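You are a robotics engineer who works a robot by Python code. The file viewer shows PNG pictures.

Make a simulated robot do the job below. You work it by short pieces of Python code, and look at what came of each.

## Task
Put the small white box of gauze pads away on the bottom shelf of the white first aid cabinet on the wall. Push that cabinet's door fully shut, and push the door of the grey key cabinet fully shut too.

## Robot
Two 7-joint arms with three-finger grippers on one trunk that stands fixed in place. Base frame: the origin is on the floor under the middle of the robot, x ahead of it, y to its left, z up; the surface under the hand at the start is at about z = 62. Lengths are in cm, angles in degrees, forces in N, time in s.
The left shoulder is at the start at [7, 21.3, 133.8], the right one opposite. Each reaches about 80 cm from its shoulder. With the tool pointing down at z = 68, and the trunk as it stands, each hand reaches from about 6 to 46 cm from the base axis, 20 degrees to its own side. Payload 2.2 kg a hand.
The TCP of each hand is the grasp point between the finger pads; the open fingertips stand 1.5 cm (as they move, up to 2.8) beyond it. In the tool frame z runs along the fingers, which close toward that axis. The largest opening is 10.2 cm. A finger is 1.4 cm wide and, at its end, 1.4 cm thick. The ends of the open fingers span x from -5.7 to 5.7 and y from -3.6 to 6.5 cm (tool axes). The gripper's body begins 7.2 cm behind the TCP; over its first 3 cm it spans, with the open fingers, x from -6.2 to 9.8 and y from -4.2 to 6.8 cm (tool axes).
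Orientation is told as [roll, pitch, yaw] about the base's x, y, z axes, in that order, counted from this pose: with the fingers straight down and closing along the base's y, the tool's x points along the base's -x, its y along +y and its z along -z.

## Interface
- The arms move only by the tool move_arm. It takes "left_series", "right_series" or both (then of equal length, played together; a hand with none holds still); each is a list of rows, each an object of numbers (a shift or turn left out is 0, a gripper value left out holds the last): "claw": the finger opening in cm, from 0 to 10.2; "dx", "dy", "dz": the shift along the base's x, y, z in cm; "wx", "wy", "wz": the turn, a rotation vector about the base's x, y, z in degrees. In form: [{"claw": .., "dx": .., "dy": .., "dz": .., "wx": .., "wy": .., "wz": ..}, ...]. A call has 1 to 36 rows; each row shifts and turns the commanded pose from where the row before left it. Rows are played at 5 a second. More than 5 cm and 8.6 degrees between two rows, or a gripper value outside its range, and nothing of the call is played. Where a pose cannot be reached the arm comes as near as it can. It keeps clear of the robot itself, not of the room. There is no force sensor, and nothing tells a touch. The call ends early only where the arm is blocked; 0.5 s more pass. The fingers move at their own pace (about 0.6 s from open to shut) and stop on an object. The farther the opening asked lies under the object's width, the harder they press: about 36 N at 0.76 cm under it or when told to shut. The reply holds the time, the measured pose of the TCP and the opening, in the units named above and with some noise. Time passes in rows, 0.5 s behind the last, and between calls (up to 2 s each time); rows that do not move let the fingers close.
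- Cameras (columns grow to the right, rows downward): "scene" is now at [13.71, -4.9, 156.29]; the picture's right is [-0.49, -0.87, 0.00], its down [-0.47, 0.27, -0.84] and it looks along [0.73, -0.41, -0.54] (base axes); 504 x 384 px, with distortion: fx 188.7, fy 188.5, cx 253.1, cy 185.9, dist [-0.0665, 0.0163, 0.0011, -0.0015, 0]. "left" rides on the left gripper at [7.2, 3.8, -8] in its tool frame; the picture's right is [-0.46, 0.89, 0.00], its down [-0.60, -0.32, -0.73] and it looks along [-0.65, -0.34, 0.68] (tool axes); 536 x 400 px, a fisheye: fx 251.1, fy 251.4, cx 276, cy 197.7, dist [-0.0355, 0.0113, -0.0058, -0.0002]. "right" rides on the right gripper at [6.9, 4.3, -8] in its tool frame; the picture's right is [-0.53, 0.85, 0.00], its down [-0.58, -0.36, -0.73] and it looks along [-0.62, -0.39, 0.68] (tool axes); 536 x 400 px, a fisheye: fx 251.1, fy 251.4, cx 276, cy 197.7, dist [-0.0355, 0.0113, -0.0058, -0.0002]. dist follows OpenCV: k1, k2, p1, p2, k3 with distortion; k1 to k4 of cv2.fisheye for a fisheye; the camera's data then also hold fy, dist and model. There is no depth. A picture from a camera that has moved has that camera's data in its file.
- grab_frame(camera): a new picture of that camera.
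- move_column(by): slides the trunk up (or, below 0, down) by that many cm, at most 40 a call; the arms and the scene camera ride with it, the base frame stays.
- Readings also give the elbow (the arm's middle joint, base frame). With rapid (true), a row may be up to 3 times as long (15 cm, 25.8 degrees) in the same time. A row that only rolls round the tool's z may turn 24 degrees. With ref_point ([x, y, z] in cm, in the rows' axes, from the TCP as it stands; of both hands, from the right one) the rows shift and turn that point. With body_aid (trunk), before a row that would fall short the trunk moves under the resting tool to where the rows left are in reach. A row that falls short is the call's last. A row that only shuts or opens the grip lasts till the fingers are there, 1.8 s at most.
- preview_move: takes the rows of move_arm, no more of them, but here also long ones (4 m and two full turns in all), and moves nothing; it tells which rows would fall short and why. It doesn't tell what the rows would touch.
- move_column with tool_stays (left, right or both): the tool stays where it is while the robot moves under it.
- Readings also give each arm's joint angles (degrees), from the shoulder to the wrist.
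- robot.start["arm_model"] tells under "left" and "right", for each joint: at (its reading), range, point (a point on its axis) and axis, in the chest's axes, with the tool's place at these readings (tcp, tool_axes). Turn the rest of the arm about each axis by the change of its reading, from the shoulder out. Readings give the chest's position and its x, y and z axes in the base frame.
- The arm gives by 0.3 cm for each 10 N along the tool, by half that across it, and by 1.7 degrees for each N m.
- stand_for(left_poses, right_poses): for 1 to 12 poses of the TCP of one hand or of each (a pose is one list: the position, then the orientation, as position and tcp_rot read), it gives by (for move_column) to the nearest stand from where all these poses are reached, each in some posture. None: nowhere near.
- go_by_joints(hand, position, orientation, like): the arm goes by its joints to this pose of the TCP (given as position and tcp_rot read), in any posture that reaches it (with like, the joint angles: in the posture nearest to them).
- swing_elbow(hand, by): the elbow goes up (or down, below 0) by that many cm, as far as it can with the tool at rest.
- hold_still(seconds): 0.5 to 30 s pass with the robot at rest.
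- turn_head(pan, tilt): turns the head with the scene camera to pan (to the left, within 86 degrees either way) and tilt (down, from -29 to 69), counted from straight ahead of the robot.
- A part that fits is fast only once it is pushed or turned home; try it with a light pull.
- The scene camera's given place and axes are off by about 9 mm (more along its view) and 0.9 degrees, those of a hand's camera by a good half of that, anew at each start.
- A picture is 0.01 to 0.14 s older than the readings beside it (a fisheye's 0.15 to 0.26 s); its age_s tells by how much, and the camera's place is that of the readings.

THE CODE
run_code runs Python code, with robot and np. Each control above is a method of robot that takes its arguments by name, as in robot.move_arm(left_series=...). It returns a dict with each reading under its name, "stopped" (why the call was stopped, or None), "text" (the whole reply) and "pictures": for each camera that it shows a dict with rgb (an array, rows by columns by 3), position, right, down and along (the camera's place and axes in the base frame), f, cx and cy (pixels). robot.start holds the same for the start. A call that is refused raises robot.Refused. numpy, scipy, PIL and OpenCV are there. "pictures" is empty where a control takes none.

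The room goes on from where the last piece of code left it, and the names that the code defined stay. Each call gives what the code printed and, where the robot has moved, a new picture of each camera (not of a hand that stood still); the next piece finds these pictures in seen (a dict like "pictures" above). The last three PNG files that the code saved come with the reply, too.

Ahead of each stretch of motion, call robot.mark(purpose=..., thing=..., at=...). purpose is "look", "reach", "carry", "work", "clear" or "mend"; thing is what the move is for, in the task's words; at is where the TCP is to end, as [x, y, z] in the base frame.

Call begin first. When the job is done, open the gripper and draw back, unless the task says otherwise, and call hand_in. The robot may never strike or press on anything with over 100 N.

Request:
begin()

```text
The code runs in /workdir/runs/start0.
clock: 0.0
left_position: [28.57, -3.16, 152.58]
left_tcp_rot: [-0.2, 0.0, 0.1]
left_finger_gap: 10.01
left_joint angles: [149.1, 3.6, -85.5, 66.6, -34.1, 115.2, -100.8]
left_elbow: [22.3, 20.38, 159.86]
right_position: [34.92, -40.8, 150.44]
right_tcp_rot: [0.0, -0.1, 0.0]
right_finger_gap: 9.96
right_joint angles: [143.3, -10.4, 89.4, 68.8, 41.2, 115.2, 109.7]
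right_elbow: [25.11, -18.79, 157.79]
trunk travel left (down, up): [-87.5, 6.5]
chest position: [-0.06, -0.11, 133.79]
chest axes: [[1.0, 0.0002, 0.0], [-0.0002, 1.0, 0.0], [0.0, 0.0, 1.0]]
head pan, tilt: [-29.4, 32.8]
at 0 s; pictures: scene, right, left
```

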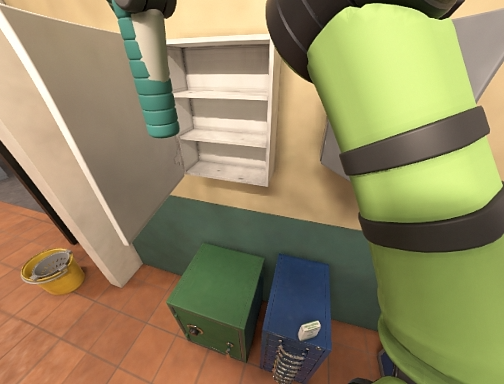

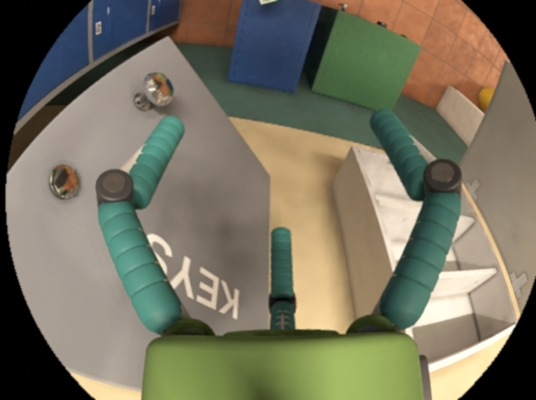

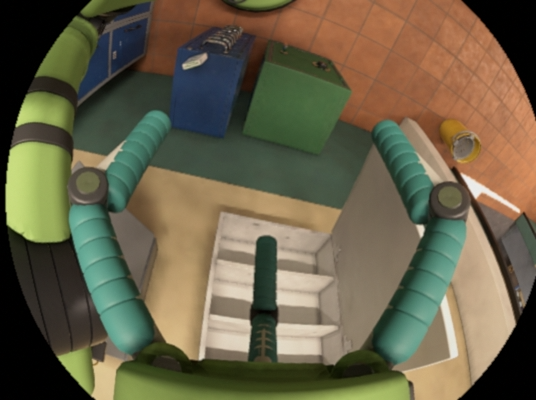

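```python
import numpy as np, cv2, json
from PIL import Image
print(robot.start.keys())
print(robot.start['text'])
for k,v in robot.start['pictures'].items():
    print(k,{a:(b if a!='rgb' else b.shape) for a,b in v.items()})
print(robot.start['arm_model'])
def save(p,name,s=3,box=None):
    im=p['rgb'] if isinstance(p,dict) else p
    if box is not None:
        im=im[box[1]:box[3],box[0]:box[2]]
    im=cv2.resize(np.ascontiguousarray(im),None,fx=s,fy=s,interpolation=cv2.INTER_CUBIC)
    Image.fromarray(im).save(name)
P0=robot.start['pictures']
save(P0['scene'],'s0.png',3);save(P0['left'],'l0.png',3);save(P0['right'],'r0.png',3)
```

```text
dict_keys(['stopped', 'text', 'clock', 'left_position', 'left_tcp_rot', 'left_finger_gap', 'left_joint angles', 'left_elbow', 'right_position', 'right_tcp_rot', 'right_finger_gap', 'right_joint angles', 'right_elbow', 'trunk travel left (down, up)', 'chest position', 'chest axes', 'head pan, tilt', 'pictures', 'arm_model'])
clock: 0.0
left_position: [28.57, -3.16, 152.58]
left_tcp_rot: [-0.2, 0.0, 0.1]
left_finger_gap: 10.01
left_joint angles: [149.1, 3.6, -85.5, 66.6, -34.1, 115.2, -100.8]
left_elbow: [22.3, 20.38, 159.86]
right_position: [34.92, -40.8, 150.44]
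right_tcp_rot: [0.0, -0.1, 0.0]
right_finger_gap: 9.96
right_joint angles: [143.3, -10.4, 89.4, 68.8, 41.2, 115.2, 109.7]
right_elbow: [25.11, -18.79, 157.79]
trunk travel left (down, up): [-87.5, 6.5]
chest position: [-0.06, -0.11, 133.79]
chest axes: [[1.0, 0.0002, 0.0], [-0.0002, 1.0, 0.0], [0.0, 0.0, 1.0]]
head pan, tilt: [-29.4, 32.8]
scene {'position': array([ 13.71,  -4.9 , 156.29]), 'right': array([-0.4905, -0.8714,  0.    ]), 'down': array([-0.4716,  0.2654, -0.8409]), 'along': array([ 0.7328, -0.4125, -0.5411]), 'f': 188.7, 'cx': 253.1, 'cy': 185.9, 'fy': 188.5, 'dist': array([-0.0665,  0.0163,  0.0011, -0.0015,  0.    ]), 'model': 'radial', 'age_s': 0.098, 'rgb': (384, 504, 3)}
right {'position': array([ 28.19, -36.57, 158.34]), 'right': array([ 0.5327,  0.8463, -0.0017]), 'down': array([ 0.5778, -0.3622,  0.7315]), 'along': array([ 0.6184, -0.3907, -0.6819]), 'f': 251.1, 'cx': 276.0, 'cy': 197.7, 'fy': 251.4, 'dist': array([-0.0355,  0.0113, -0.0058, -0.0002]), 'model': 'fisheye', 'age_s': 0.161, 'rgb': (400, 536, 3)}
left {'position': array([ 21.21,   0.72, 160.57]), 'right': array([ 0.4637,  0.886 , -0.0016]), 'down': array([ 0.6058, -0.3157,  0.7303]), 'along': array([ 0.6466, -0.3397, -0.6831]), 'f': 251.1, 'cx': 276.0, 'cy': 197.7, 'fy': 251.4, 'dist': array([-0.0355,  0.0113, -0.0058, -0.0002]), 'model': 'fisheye', 'age_s': 0.244, 'rgb': (400, 536, 3)}
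{'left': {'at': [149.14, 3.58, -85.47, 66.57, -34.07, 115.16, -100.77], 'range': [[-66.0, 170.0], [-23.0, 147.0], [-147.0, 147.0], [2.0, 144.0], [-164.0, 164.0], [-115.0, 115.0], [-172.0, 172.0]], 'point': [[7.0, 14.62, 0.0], [7.0, 21.33, 0.0], [11.63, 21.89, 7.75], [22.34, 20.35, 26.11], [25.25, 13.74, 32.06], [28.48, -3.07, 40.14], [28.48, -3.08, 34.64]], 'axis': [[0.0, -1.0, 0.0], [-0.8584, 0.0, 0.513], [-0.512, -0.0625, -0.8567], [0.8582, -0.0788, -0.5072], [-0.1707, 0.8881, -0.4269], [0.9821, 0.1884, -0.0007], [0.0004, 0.002, 1.0]], 'slides': [False, False, False, False, False, False, False], 'tcp': [28.47, -3.11, 18.79], 'tool_axes': [[-1.0, -0.0016, 0.0004], [-0.0016, 1.0, -0.002], [-0.0004, -0.002, -1.0]]}, 'right': {'at': [143.25, -10.39, 89.41, 68.82, 41.24, 115.16, 109.71], 'range': [[-66.0, 170.0], [-23.0, 147.0], [-147.0, 147.0], [2.0, 144.0], [-164.0, 164.0], [-115.0, 115.0], [-172.0, 172.0]], 'point': [[7.0, -14.62, 0.0], [7.0, -21.33, 0.0], [12.33, -19.7, 7.13], [25.04, -18.72, 24.2], [29.23, -24.8, 29.95], [35.01, -40.93, 38.0], [35.01, -40.93, 32.5]], 'axis': [[0.0, -1.0, 0.0], [0.8013, 0.0, -0.5983], [0.5885, 0.1803, 0.7882], [0.8024, -0.0101, -0.5967], [0.3055, -0.852, 0.4252], [0.9413, 0.3374, -0.0001], [-0.0001, 0.0, -1.0]], 'slides': [False, False, False, False, False, False, False], 'tcp': [35.01, -40.93, 16.65], 'tool_axes': [[-1.0, -0.0001, 0.0001], [-0.0001, 1.0, 0.0], [-0.0001, 0.0, -1.0]]}}
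at 0 s; pictures: s0.png, l0.png, r0.png
```

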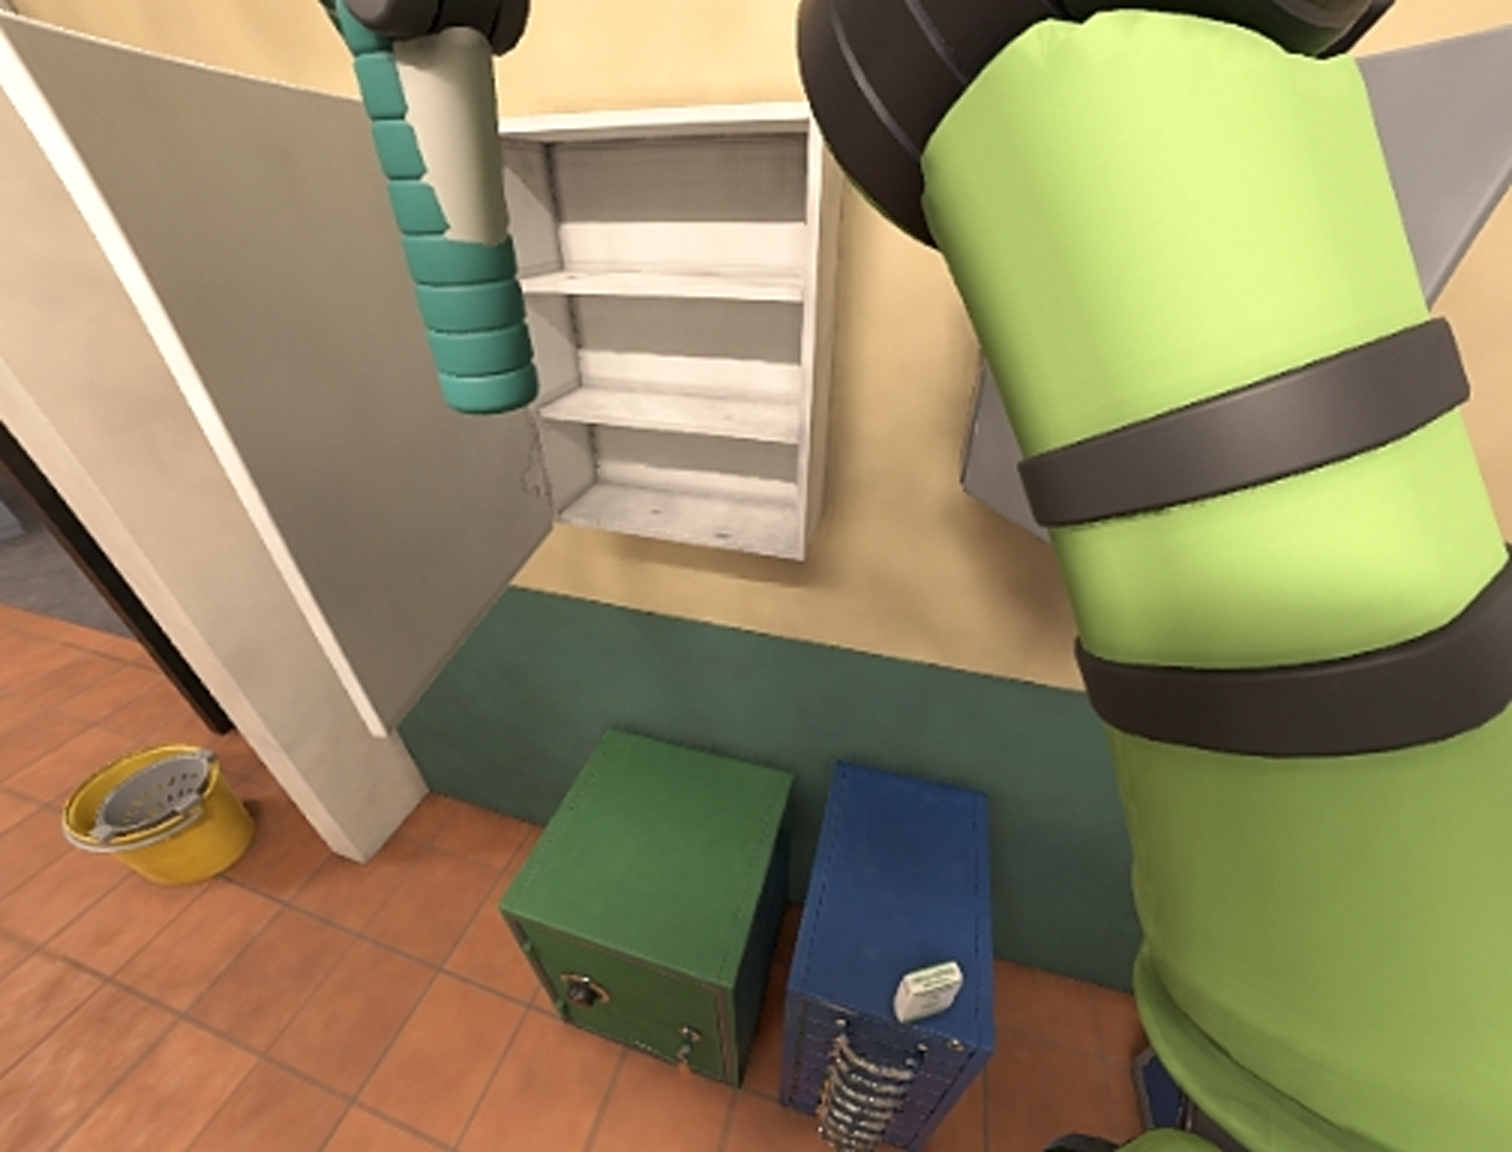

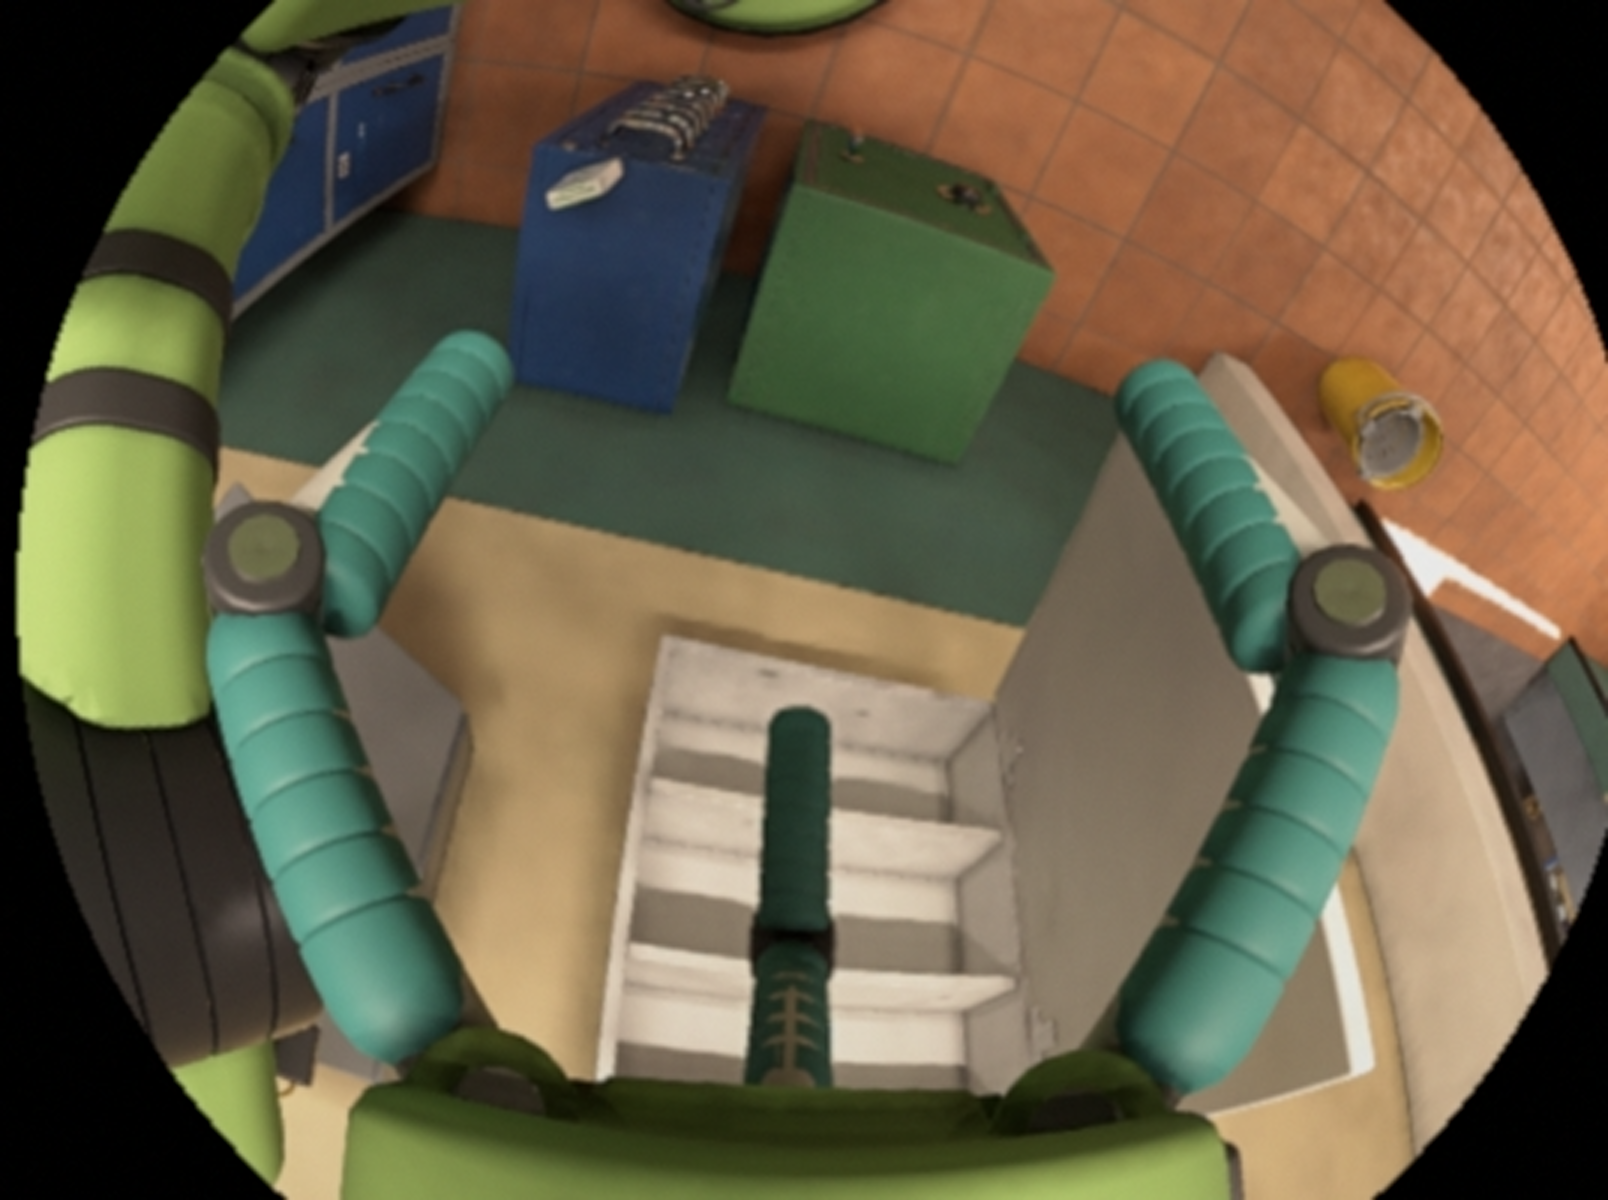

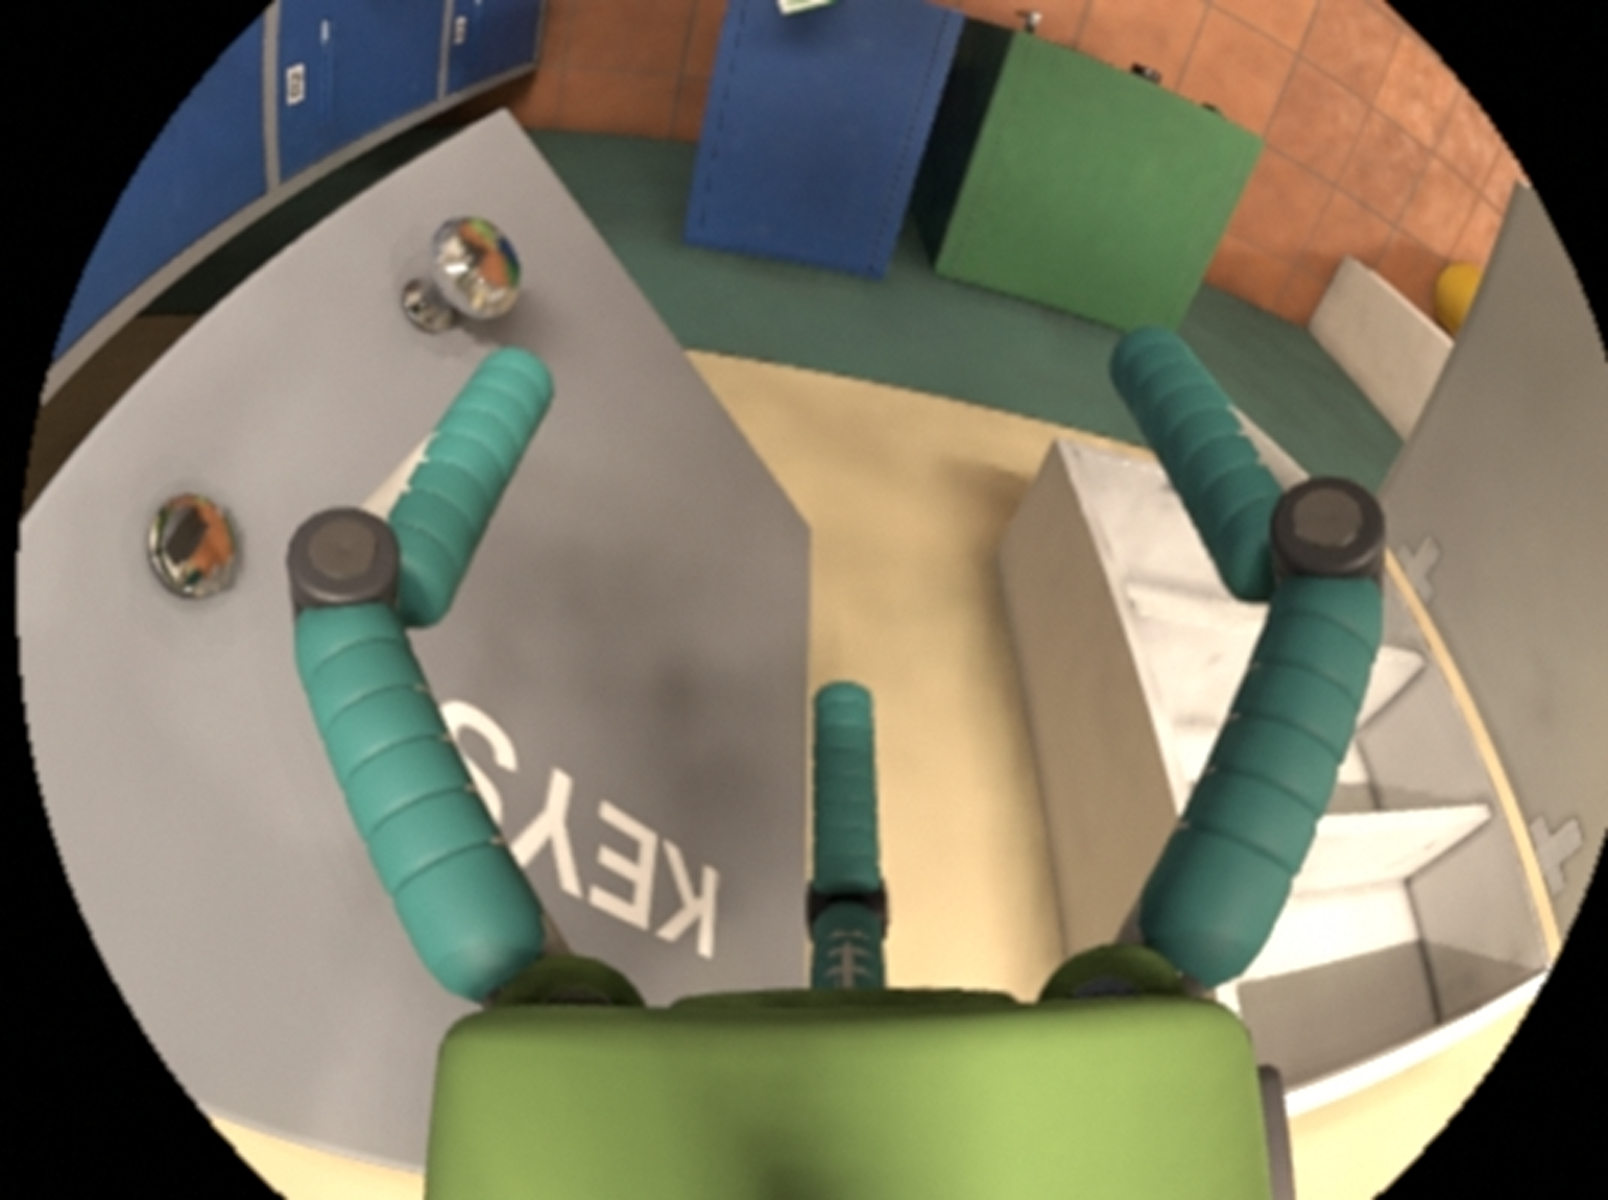

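```python
from scipy.spatial.transform import Rotation as Rot
def camR(p): return np.stack([p['right'],p['down'],p['along']],1)
def K(p): return np.array([[p['f'],0,p['cx']],[0,p.get('fy',p['f']),p['cy']],[0,0,1.]])
def ray(p,uv):
    uv=np.array(uv,float)
    if p['model']=='fisheye':
        x=(uv[0]-p['cx'])/p['f'];y=(uv[1]-p['cy'])/p['fy']
        td=np.hypot(x,y);k=p['dist'];t=td
        for _ in range(30):
            f=t*(1+k[0]*t**2+k[1]*t**4+k[2]*t**6+k[3]*t**8)-td
            df=1+3*k[0]*t**2+5*k[1]*t**4+7*k[2]*t**6+9*k[3]*t**8
            t-=f/df
        d=np.array([np.sin(t)*x/td,np.sin(t)*y/td,np.cos(t)])
    else:
        xy=cv2.undistortPointsIter(uv.reshape(1,1,2),K(p),np.array(p['dist']),None,None,(3,100,1e-9)).ravel()
        d=np.array([xy[0],xy[1],1.]);d/=np.linalg.norm(d)
    d=camR(p)@d
    return np.array(p['position'],float),d/np.linalg.norm(d)
def proj(p,X):
    X=np.atleast_2d(np.array(X,float));c=(X-p['position'])@camR(p)
    if p['model']=='fisheye':
        r=np.hypot(c[:,0],c[:,1]);t=np.arctan2(r,c[:,2]);k=p['dist']
        td=t*(1+k[0]*t**2+k[1]*t**4+k[2]*t**6+k[3]*t**8)
        return np.stack([p['cx']+p['f']*td*c[:,0]/r,p['cy']+p['fy']*td*c[:,1]/r],1)
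    x=c[:,0]/c[:,2];y=c[:,1]/c[:,2];k1,k2,p1,p2,k3=p['dist'];r2=x*x+y*y
    s=1+k1*r2+k2*r2**2+k3*r2**3
    xd=x*s+2*p1*x*y+p2*(r2+2*x*x);yd=y*s+p1*(r2+2*y*y)+2*p2*x*y
    return np.stack([p['cx']+p['f']*xd,p['cy']+p['fy']*yd],1)
def tri(obs):
    A=np.zeros((3,3));b=np.zeros(3);rs=[]
    for p,uv in obs:
        o,d=ray(p,uv);M=np.eye(3)-np.outer(d,d);A+=M;b+=M@o;rs.append((o,d))
    X=np.linalg.solve(A,b)
    return X.round(1),[round(float(np.linalg.norm(np.cross(X-o,d))),2) for o,d in rs]
def onplane(p,uv,n,c):
    o,d=ray(p,uv);n=np.array(n,float);t=(c-n@o)/(n@d);return (o+t*d).round(1)
def U(u,v,s=3,box=(0,0)): return ((u+.5)/s-.5+box[0],(v+.5)/s-.5+box[1])
S,L,R=P0['scene'],P0['left'],P0['right']
pts={
'cab bottom front right':[(S,U(803,560)),(L,U(664,636)),(R,U(1059,441))],
'cab bottom front left':[(S,U(555,523)),(L,U(996,703))],
'shelf1 front left':[(S,U(541,413)),(L,U(1001,832)),(R,U(1424,660))],
'shelf2 front left':[(S,U(522,287)),(L,U(1016,984)),(R,U(1490,810))],
'shelf1 front right':[(S,U(798,441)),(L,U(652,783)),(R,U(1129,586))],
'shelf2 front right':[(S,U(802,298)),(L,U(631,948))],
'blue back left':[(S,U(838,762)),(L,U(672,413)),(R,U(886,279))],
'blue back right':[(S,U(987,794)),(L,U(512,381)),(R,U(686,243))],
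'blue front left':[(S,U(787,990)),(L,U(729,177)),(R,U(964,13))],
'blue front right':[(S,U(994,1049)),(L,U(535,148))],
'green back left':[(S,U(610,730)),(L,U(957,463))],
'green back right':[(S,U(794,775)),(L,U(729,400)),(R,U(937,270))],
'green front left':[(S,U(501,908)),(L,U(1054,274)),(R,U(1265,145))],
'green front right':[(S,U(734,987)),(L,U(795,184)),(R,U(1018,33))],
'box':[(S,U(935,975)),(L,U(580,194)),(R,U(805,2))],
'key hinge bottom':[(S,U(963,485)),(L,U(468,712)),(R,U(809,527))],
'key door free bottom':[(L,U(240,484)),(R,U(506,108))],
'white door free bottom':[(S,U(385,735)),(R,U(1520,183))],
'white door free top':[(S,U(-5,10)),(L,U(1372,1070))],
}
for k,v in pts.items(): print(k,*tri(v))
save(S,'a.png',12,(285,305,335,355));save(L,'b.png',12,(170,40,220,85))
```

```text
cab bottom front right [ 61.5 -38.2 117.2] [1.41, 1.12, 0.64]
cab bottom front left [ 75.1 -11.6 124.1] [0.63, 0.63]
shelf1 front left [ 86.  -15.  131.9] [2.18, 0.89, 1.44]
shelf2 front left [ 85.7 -15.2 146.6] [1.98, 0.5, 1.69]
shelf1 front right [ 61.5 -37.1 132.5] [1.75, 0.75, 1.41]
shelf2 front right [ 55.2 -31.5 149. ] [0.9, 0.9]
blue back left [ 66.  -51.1  64.4] [1.43, 1.45, 0.45]
blue back right [ 47.  -70.4  64.3] [1.49, 1.61, 0.27]
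blue front left [ 39.2 -24.   60.8] [1.25, 1.17, 0.43]
blue front right [ 19.7 -42.5  64.8] [0.9, 0.9]
green back left [ 88.7 -14.3  72.6] [0.98, 0.98]
green back right [ 71.5 -45.1  57.7] [1.6, 1.46, 0.83]
green front left [75.5 11.1 53.6] [1.28, 0.81, 0.76]
green front right [ 45.6 -18.2  54.1] [1.17, 1.1, 0.43]
box [ 28.6 -39.6  69.8] [1.28, 1.32, 0.5]
key hinge bottom [ 51.1 -51.5 128.5] [1.47, 1.32, 0.86]
key door free bottom [ 23.6 -51.1 124.8] [0.32, 0.32]
white door free bottom [ 57.5   7.6 115.9] [1.33, 1.33]
white door free top [ 47.1   5.3 161.5] [0.67, 0.67]
at 0 s; pictures: a.png, b.png
```

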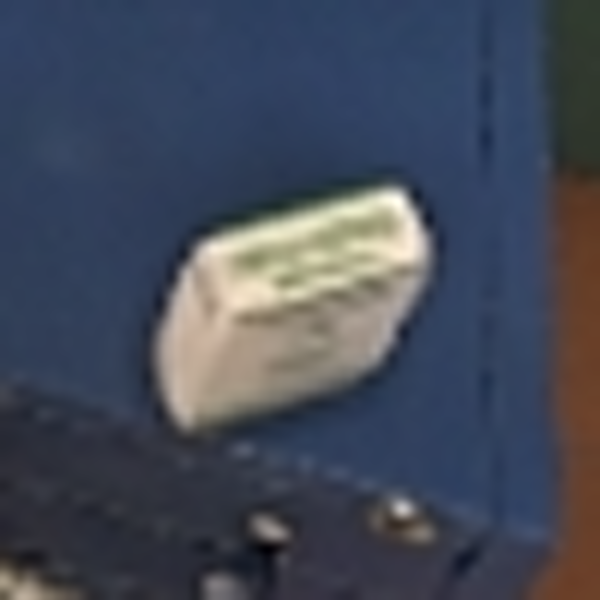

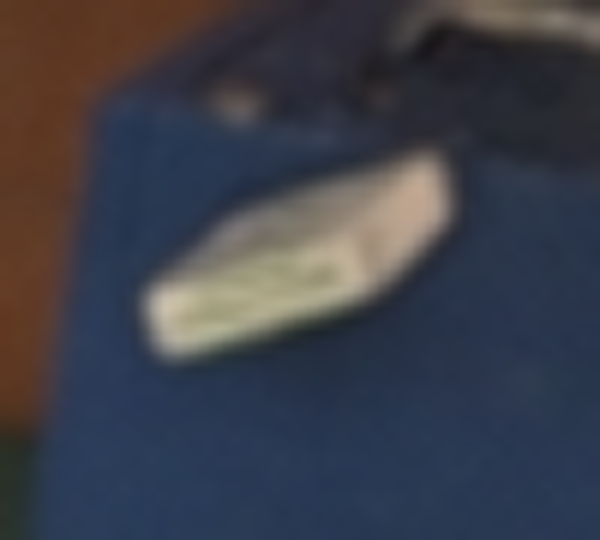

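```python
def grab(cam,n=4):
    ps=[robot.grab_frame(camera=cam)['pictures'][cam] for _ in range(n)]
    p=dict(ps[-1]);p['rgb']=np.mean([q['rgb'] for q in ps],0).round().astype(np.uint8)
    for k in ['position','right','down','along']: p[k]=np.mean([q[k] for q in ps],0)
    return p
S=grab('scene');L=grab('left');R=grab('right')
for p in (S,L,R): print(p['position'],p['along'],p['right'])
def zoom(p,name,box,s,pts=None,gamma=1.0):
    im=p['rgb'][box[1]:box[3],box[0]:box[2]]
    im=(255*(im/255.)**gamma).astype(np.uint8)
    im=cv2.resize(np.ascontiguousarray(im),None,fx=s,fy=s,interpolation=cv2.INTER_CUBIC)
    st=10 if s>=6 else 20
    for u in range((box[0]//st+1)*st,box[2],st):
        x=int((u-box[0]+.5)*s);cv2.line(im,(x,0),(x,8),(255,0,0),1);cv2.putText(im,str(u),(x-12,20),0,0.4,(255,0,0),1)
    for v in range((box[1]//st+1)*st,box[3],st):
        y=int((v-box[1]+.5)*s);cv2.line(im,(0,y),(8,y),(255,0,0),1);cv2.putText(im,str(v),(10,y+4),0,0.4,(255,0,0),1)
    if pts is not None:
        for seg in pts:
            uv=proj(p,seg);q=((uv-np.array(box[:2])+.5)*s-.5).round().astype(np.int32)
            if len(q)==1: cv2.circle(im,tuple(int(a) for a in q[0]),4,(255,0,255),1)
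            else: cv2.polylines(im,[q],False,(255,0,255),1)
    Image.fromarray(im).save(name)
zoom(S,'a.png',(150,20,350,210),6);zoom(L,'b.png',(180,190,480,390),5);zoom(R,'c.png',(320,40,536,390),4)
```

```text
[ 13.71  -4.9  156.29] [ 0.7328 -0.4125 -0.5411] [-0.4905 -0.8714  0.    ]
[ 21.21   0.72 160.57] [ 0.6466 -0.3397 -0.6831] [ 0.4637  0.886  -0.0016]
[ 28.19 -36.57 158.34] [ 0.6184 -0.3907 -0.6819] [ 0.5327  0.8463 -0.0017]
at 0 s; pictures: a.png, b.png, c.png
```

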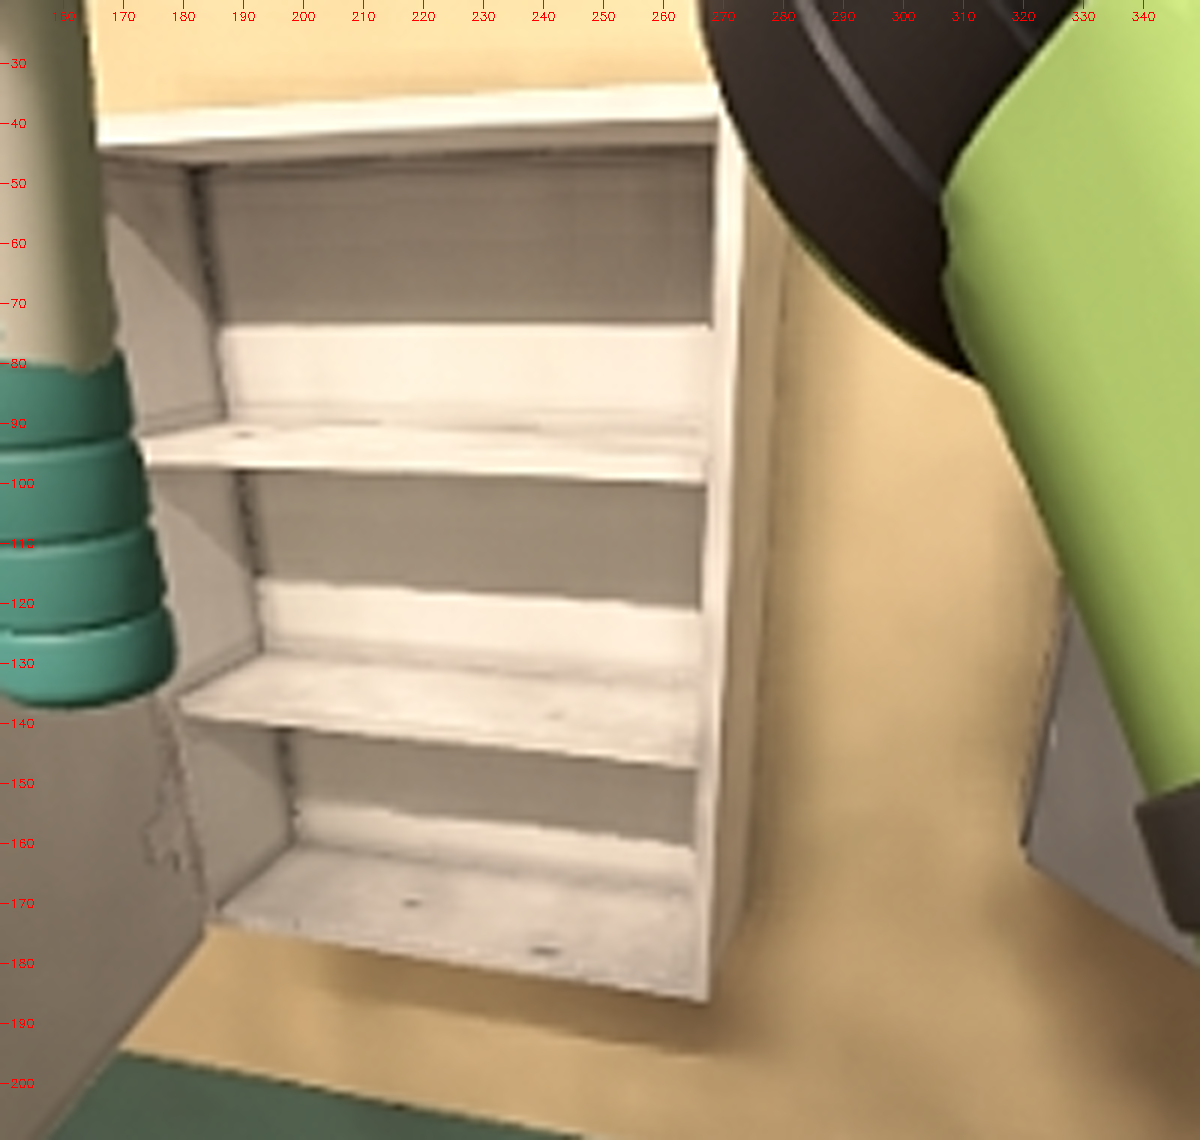

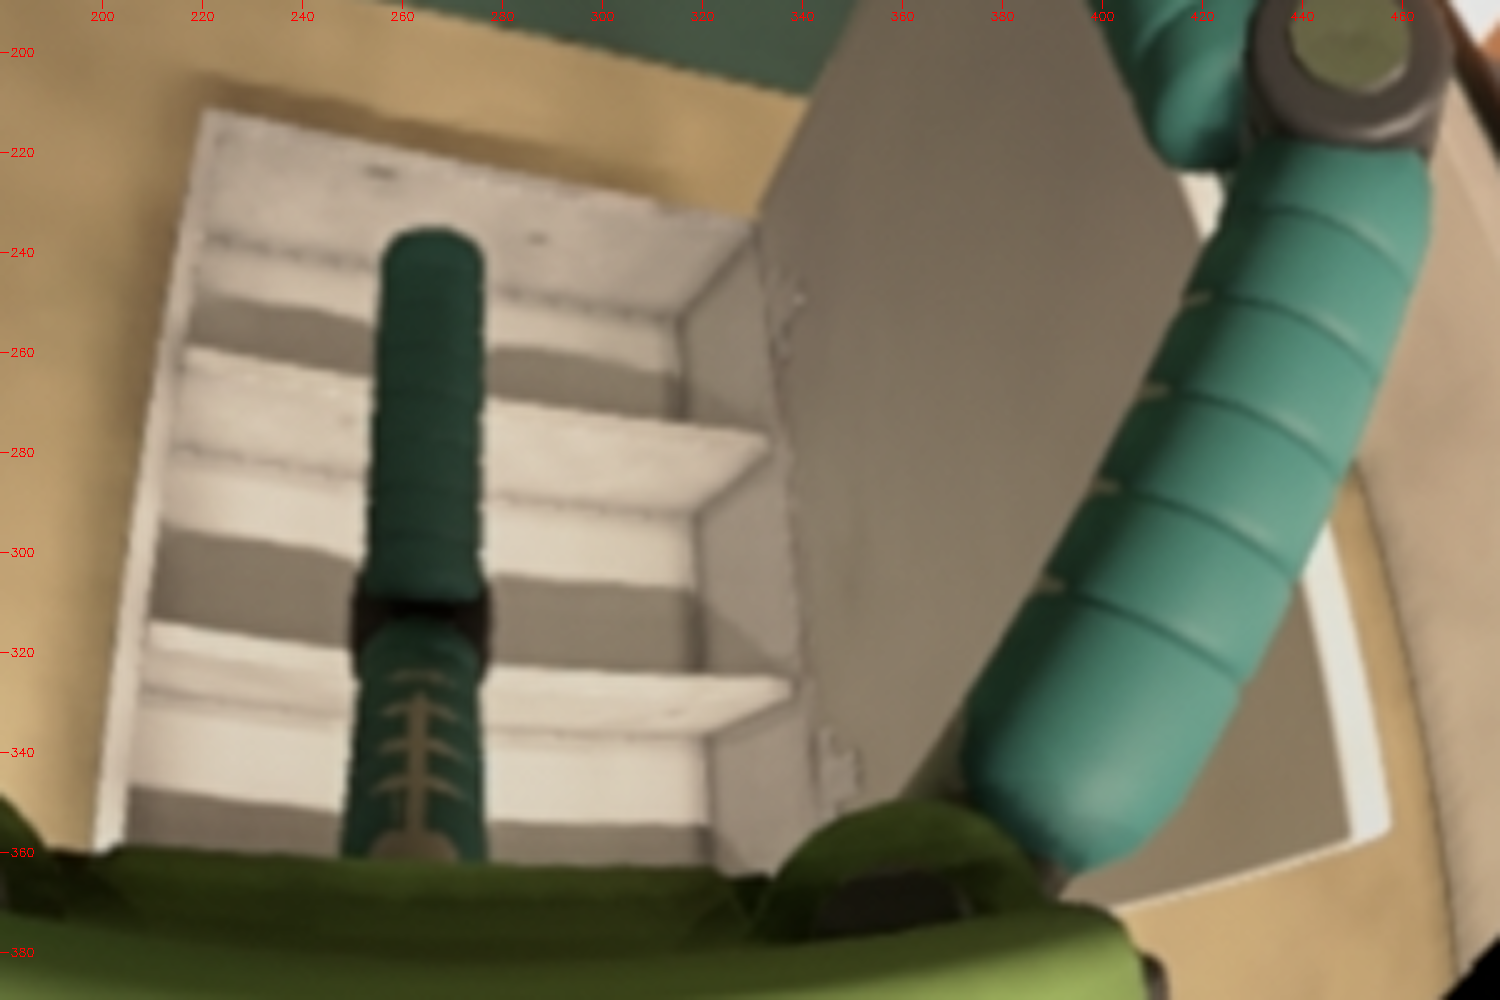

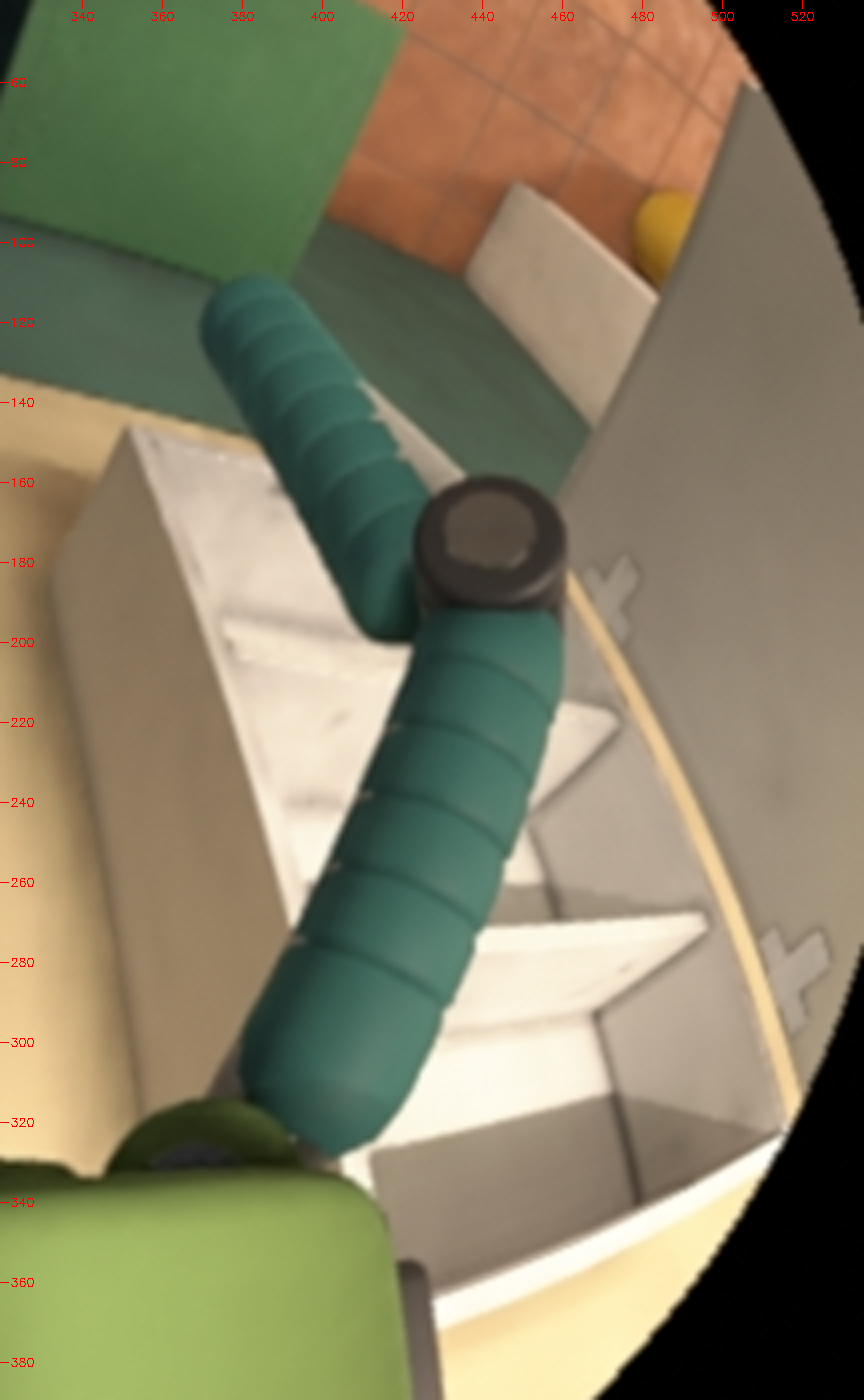

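```python
from scipy.optimize import least_squares
def W(a,t,n,z):
    a=np.radians(a);return np.array([n*np.cos(a)-t*np.sin(a),n*np.sin(a)+t*np.cos(a),z])
def corr(p,e):
    q=dict(p);Rm=camR(p);q['position']=np.array(p['position'])+Rm@e[:3]
    R2=Rm@Rot.from_rotvec(np.radians(e[3:])).as_matrix();q['right'],q['down'],q['along']=R2.T;return q
par=dict(a=-45,nf=70,nb=82,nw=83,tR=16,tL=50,w=1.2,z0=117,zs0=118,zs1=132,zs2=147,zt=162,ns=71,st=0.8,
 bt0=-16,bt1=10,bn0=44,bn1=82,bz=62,gt0=19,gt1=60,gn0=45,gn1=82,gz=55,
 kt=0,kn=72,kz0=128,kz1=160,kft=-19,kfn=53,dft=40,dfn=35,dz0=117,dz1=162,
 bx=28,by=-39,ba=-90,bl=8,bw=3,bh=9,zg=100,pt=100,pn=60)
def boxpt(m,i,j,k):
    a=np.radians(m['ba']);u=np.array([np.cos(a),np.sin(a),0]);v=np.array([-np.sin(a),np.cos(a),0])
    return np.array([m['bx'],m['by'],m['bz']+k*m['bh']])+i*u*m['bl']/2+j*v*m['bw']/2
def pt(m,s):
    if s[0]=='B': return boxpt(m,*s[1:])
    return W(m['a'],*[eval(x,{},m) if isinstance(x,str) else x for x in s])
zS=lambda u,v:U(u,v,6,(150,20));zL=lambda u,v:U(u,v,5,(180,190));zR=lambda u,v:U(u,v,4,(320,40))
bS=lambda u,v:U(u,v,12,(285,305));bL=lambda u,v:U(u,v,12,(170,40))
OBS=[]
def add(cam,p,s,uv,sig=0.7): OBS.append((cam,p,s,np.array(uv),sig))
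for s,o in [
 (('tR','nf','z0'),dict(S=zS(709,1001),L=zL(204,107),R=zR(131,425))),
 (('tL','nf','z0'),dict(S=zS(208,924),L=zL(760,216))),
 (('tR','nw','z0'),dict(S=zS(748,912),R=zR(54,560))),
 (('tL-w','nb','zs0'),dict(S=zS(297,843),L=zL(680,316))),
 (('tL-w','nf','zs0'),dict(S=zS(216,910))),
 (('tL-w','nb','zs1'),dict(S=zS(262,651),L=zL(696,511),R=zR(530,822))),
 (('tL-w','nb','zs2'),dict(S=zS(226,420),L=zL(708,733),R=zR(596,1013))),
 (('tL-w','ns','zs1'),dict(S=zS(179,704),L=zL(770,445),R=zR(620,722))),
 (('tL-w','ns','zs2'),dict(L=zL(793,690),R=zR(708,926))),
 (('tL-w','ns','zs2-st'),dict(R=zR(702,912))),
 (('tR+w','ns','zs1-st'),dict(S=zS(698,768),L=zL(186,348))),
 (('tR+w','ns','zs2-st'),dict(S=zS(706,483),L=zL(150,620))),
 (('tR+w','nf','zt-w'),dict(S=zS(718,117))),
 (('tL-w','nf','zt-w'),dict(R=zR(783,1131))),
 (('tL-w','nb','zt-w'),dict(S=zS(197,167))),
 (('bt1','bn1','bz'),dict(S=U(838,762),L=U(672,413),R=U(886,279))),
 (('bt0','bn1','bz'),dict(S=U(987,794),L=U(512,381),R=U(686,243))),
 (('bt1','bn0','bz'),dict(S=U(787,990),L=U(729,177),R=U(964,13))),
 (('bt0','bn0','bz'),dict(S=U(994,1049),L=U(535,148))),
 (('gt1','gn1','gz'),dict(S=U(610,730),L=U(957,463))),
 (('gt0','gn1','gz'),dict(S=U(794,775),L=U(729,400),R=U(937,270))),
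 (('gt1','gn0','gz'),dict(S=U(501,908),L=U(1054,274),R=U(1265,145))),
 (('gt0','gn0','gz'),dict(S=U(734,987),L=U(795,184),R=U(1018,33))),
 (('kt','kn','kz0'),dict(S=zS(1028,860),R=U(809,527),L=U(464,708))),
 (('kft','kfn','kz0'),dict(L=U(240,484),R=U(506,108))),
 (('dft','dfn','dz0'),dict(S=U(390,733),R=zR(743,80))),
 (('dft','dfn','dz1'),dict(L=zL(1352,836))),
 (('pt','nw',0),dict(S=U(430,791),R=zR(464,277))),
 (('pt','pn',0),dict(S=U(364,864),R=zR(517,181))),
 (('B',-1,1,1),dict(S=bS(195,245),L=bL(385,292))),
 (('B',1,1,1),dict(S=bS(402,184),L=bL(165,362))),
 (('B',1,-1,1),dict(S=bS(432,252),L=bL(142,295))),
 (('B',-1,-1,1),dict(S=bS(228,318),L=bL(355,232))),
 (('B',-1,-1,0),dict(S=bS(185,435),L=bL(440,148))),
 (('B',-1,1,0),dict(S=bS(155,360),L=bL(456,212))),
 (('B',1,-1,0),dict(S=bS(378,365),L=bL(235,212))),
 ]:
    for c,uv in o.items(): add(c,{'S':S,'L':L,'R':R}[c],s,uv)
prior={'bz':(62,1.0),'w':(1.2,0.4),'st':(0.8,0.3),'kz1':(160,1),'zg':(100,1)}
E={'S':np.zeros(6),'L':np.zeros(6),'R':np.zeros(6)}
def fit(verbose=True):
    global par,E
    keys=list(par);x0=np.r_[[par[k] for k in keys],E['S'],E['L'],E['R']];n=len(keys)
    def un(x): return dict(zip(keys,x[:n])),{'S':x[n:n+6],'L':x[n+6:n+12],'R':x[n+12:]}
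    def res(x):
        m,e=un(x);r=[];cache={}
        for c,p,s,uv,sig in OBS:
            if id(p) not in cache: cache[id(p)]=corr(p,e[c])
            r+=list((proj(cache[id(p)],pt(m,s))[0]-uv)/sig)
        r+=list(e['S']/[.5,.5,.8,.55,.55,.55])+list(e['L']/.33)+list(e['R']/.33)
        r+=[(m[k]-v[0])/v[1] for k,v in prior.items()]
        r+=list((x[:n]-x0[:n])/100)
        return np.array(r)
    o=least_squares(res,x0,loss='soft_l1');par,E=un(o.x)
    sd=np.sqrt(np.diag(np.linalg.inv(o.jac.T@o.jac)))
    if verbose:
        print(', '.join(f'{k}={par[k]:.1f}±{s:.1f}' for k,s in zip(keys,sd)));print({k:v.round(2) for k,v in E.items()})
        r=res(o.x)
        for i,ob in enumerate(OBS):
            if np.hypot(*r[2*i:2*i+2])>1.8: print(ob[0],ob[2],(r[2*i:2*i+2]*ob[4]).round(1))
        print('rms',np.sqrt(np.mean(r[:2*len(OBS)]**2)))
fit()
```

```text
a=-45.2±0.3, nf=71.3±0.7, nb=82.1±0.8, nw=82.5±0.8, tR=17.1±0.5, tL=52.7±0.7, w=1.2±0.1, z0=114.8±0.6, zs0=116.2±0.6, zs1=130.9±0.4, zs2=145.7±0.4, zt=160.5±0.4, ns=72.0±0.7, st=1.0±0.1, bt0=-16.7±0.6, bt1=10.9±0.5, bn0=43.9±0.5, bn1=83.6±0.9, bz=61.1±1.1, gt0=19.5±0.6, gt1=61.0±1.0, gn0=44.2±0.6, gn1=83.3±1.0, gz=53.7±1.3, kt=-0.3±0.4, kn=75.2±0.7, kz0=125.1±0.5, kz1=160.0±1.0, kft=-19.1±0.5, kfn=52.7±0.5, dft=44.8±0.7, dfn=34.5±0.4, dz0=115.9±0.7, dz1=160.9±0.4, bx=27.8±0.5, by=-38.1±0.5, ba=-106.0±1.2, bl=7.4±0.2, bw=2.2±0.2, bh=10.1±0.4, zg=100.0±1.0, pt=133.2±1.1, pn=58.6±0.9
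{'S': array([ 0.36,  1.47,  1.73, -1.09, -0.28,  0.17]), 'L': array([ 0.41, -0.02,  0.17,  0.04, -0.12, -0.27]), 'R': array([-0.15,  0.27, -0.67,  0.22,  0.19,  0.24])}
R ('tR', 'nf', 'z0') [-1.  -0.7]
R ('tR', 'nw', 'z0') [0.1 1.5]
R ('tL-w', 'nb', 'zs1') [-1.  -1.1]
S ('tL-w', 'nb', 'zt-w') [-2.2 -0.4]
L ('bt0', 'bn1', 'bz') [-1.2 -0.6]
L ('bt1', 'bn0', 'bz') [0.2 1.4]
rms 0.672873465170257
at 0 s; pictures: none, as the robot has not moved
```

```python
AM=robot.start['arm_model']
def fk(h,q,full=False):
    m=AM[h];Rm=np.eye(3);t=np.zeros(3);P=[]
    for i in range(7):
        p=np.array(m['point'][i]);a=np.array(m['axis'][i]);a=a/np.linalg.norm(a)
        P.append(Rm@p+t)
        Ri=Rot.from_rotvec(a*np.radians(q[i]-m['at'][i])).as_matrix()
        t=t+Rm@(p-Ri@p);Rm=Rm@Ri
    X=Rm@np.array(m['tcp'])+t;T=Rm@np.array(m['tool_axes']).T
    return (X,T,np.array(P)) if full else (X,T)
R0=np.diag([-1.,1,-1])
def rpy2T(r): return Rot.from_euler('xyz',r,degrees=True).as_matrix()@R0
def T2rpy(T): return Rot.from_matrix(T@R0.T).as_euler('xyz',degrees=True)
def toolT(yaw,tilt,roll):
    # z along yaw, tilted down; roll 0: tool x up
    y,t=np.radians([yaw,tilt]);z=np.array([np.cos(y)*np.cos(t),np.sin(y)*np.cos(t),-np.sin(t)])
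    x=np.array([np.cos(y)*np.sin(t),np.sin(y)*np.sin(t),np.cos(t)]);T=np.stack([x,np.cross(z,x),z],1)
    return T@Rot.from_euler('z',roll,degrees=True).as_matrix()
def ik(h,X,T,cz,q0,wq=0.002,mid=None):
    rg=np.array(AM[h]['range']);X=np.array(X)-[0,0,cz];mid=np.array(q0 if mid is None else mid,float)
    def f(q):
        x,t=fk(h,q);return np.r_[x-X,Rot.from_matrix(t@T.T).as_rotvec()*30,wq*(q-mid)]
    o=least_squares(f,np.clip(q0,rg[:,0]+1.1,rg[:,1]-1.1),bounds=(rg[:,0]+1,rg[:,1]-1))
    return o.x,np.linalg.norm(o.fun[:6])
for h in AM:
    X,T,P=fk(h,np.zeros(7),True);print(h,X.round(1),T.round(2),P.round(1))
mid=np.array([30,30,0,70,0,0,0.])
for yaw in (-106,74):
  for cz in (134,120,105,90):
    for roll in (0,):
        d=np.array([np.cos(np.radians(yaw)),np.sin(np.radians(yaw)),0])
        X=np.array([27.8,-38.1,67.5])-2*d;best=[]
        for s in range(6):
            q,e=ik('right',X,toolT(yaw,15,roll),cz,mid+np.random.RandomState(s).randn(7)*[20,20,40,20,90,60,90],mid=mid)
            best.append((round(e,1),tuple(q.round(-0).astype(int))))
        best=sorted(set(best))[:3];print(yaw,cz,[(e,[int(a) for a in q]) for e,q in best])
for yaw in (-45,-30):
  for cz in (134,120):
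    X=W(-45.2,30,75,122.5);best=[]
    for s in range(6):
        q,e=ik('right',X,toolT(yaw,15,0),cz,mid+np.random.RandomState(s).randn(7)*[20,20,40,20,90,60,90],mid=mid)
        best.append((round(e,1),tuple(q.round(-0).astype(int))))
    best=sorted(set(best))[:3];print('place',yaw,cz,[(e,[int(a) for a in q]) for e,q in best])
```

```text
left [  7.   21.3 -79.3] [[-1. -0. -0.]
 [-0.  1.  0.]
 [ 0.  0. -1.]] [[  7.   14.6   0. ]
 [  7.   21.3   0. ]
 [  7.   21.3  -9. ]
 [  9.9  21.3 -30.2]
 [  7.   21.3 -39.1]
 [  7.   21.3 -58. ]
 [  7.   21.3 -63.5]]
right [  7.  -21.3 -79.3] [[-1.  0.  0.]
 [ 0.  1.  0.]
 [-0.  0. -1.]] [[  7.  -14.6   0. ]
 [  7.  -21.3   0. ]
 [  7.  -21.3  -9.1]
 [  9.9 -21.3 -30.2]
 [  7.  -21.3 -39.1]
 [  7.  -21.3 -58. ]
 [  7.  -21.3 -63.5]]
-106 134 [(np.float64(7.0), [20, 0, -48, 11, -22, -84, -24]), (np.float64(7.0), [20, 0, -42, 11, -28, -84, -24]), (np.float64(7.0), [20, 0, -42, 11, -27, -84, -24])]
-106 120 [(np.float64(0.0), [10, 11, -38, 53, -33, -113, -42]), (np.float64(0.0), [33, 20, -97, 53, 31, -114, -13]), (np.float64(6.8), [50, -22, 146, 65, -46, 56, -171])]
-106 105 [(np.float64(0.0), [-7, -1, -8, 99, -76, -114, -86]), (np.float64(0.0), [73, 28, -138, 99, 77, -114, 14]), (np.float64(7.8), [71, -22, 146, 77, -30, 59, 159])]
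-106 90 [(np.float64(0.0), [-2, -22, 3, 124, -102, -97, -118]), (np.float64(0.4), [104, 29, -146, 124, 95, -114, 18]), (np.float64(13.1), [106, -22, 146, 129, -77, 27, -171])]
74 134 [(np.float64(12.5), [7, 34, -21, 11, -55, 86, -155]), (np.float64(12.5), [7, 34, -21, 11, -54, 86, -155]), (np.float64(12.5), [9, 28, 44, 11, 60, -92, 25])]
74 120 [(np.float64(3.5), [11, 41, -32, 11, -43, 101, -151]), (np.float64(3.5), [11, 41, -31, 11, -43, 101, -151]), (np.float64(3.5), [13, 34, 53, 11, 52, -109, 29])]
74 105 [(np.float64(0.0), [-25, 56, 5, 65, -40, 92, -124]), (np.float64(0.0), [-13, 34, 37, 64, 103, -114, 69]), (np.float64(0.0), [49, 77, -123, 64, -163, -85, 22])]
74 90 [(np.float64(0.0), [-33, 46, 46, 92, -50, 103, -89]), (np.float64(0.0), [-30, 44, 47, 92, 127, -106, 93]), (np.float64(0.0), [-29, 113, -47, 92, -153, -86, 19])]
place -45 134 [(np.float64(0.0), [64, 18, -47, 60, -20, -78, -108]), (np.float64(8.6), [61, -22, 49, 74, -46, -32, 171])]
place -45 120 [(np.float64(0.0), [80, 17, -47, 59, -11, -84, -120]), (np.float64(8.0), [74, -22, 42, 76, -54, -49, 171])]
place -30 134 [(np.float64(0.0), [62, 30, -52, 75, -7, -68, -112]), (np.float64(2.2), [56, -22, 40, 77, -39, -37, 171])]
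place -30 120 [(np.float64(0.0), [78, 29, -51, 74, 4, -76, -124]), (np.float64(1.7), [72, -22, 39, 76, -48, -51, 171])]
at 0 s; pictures: none, as the robot has not moved
```

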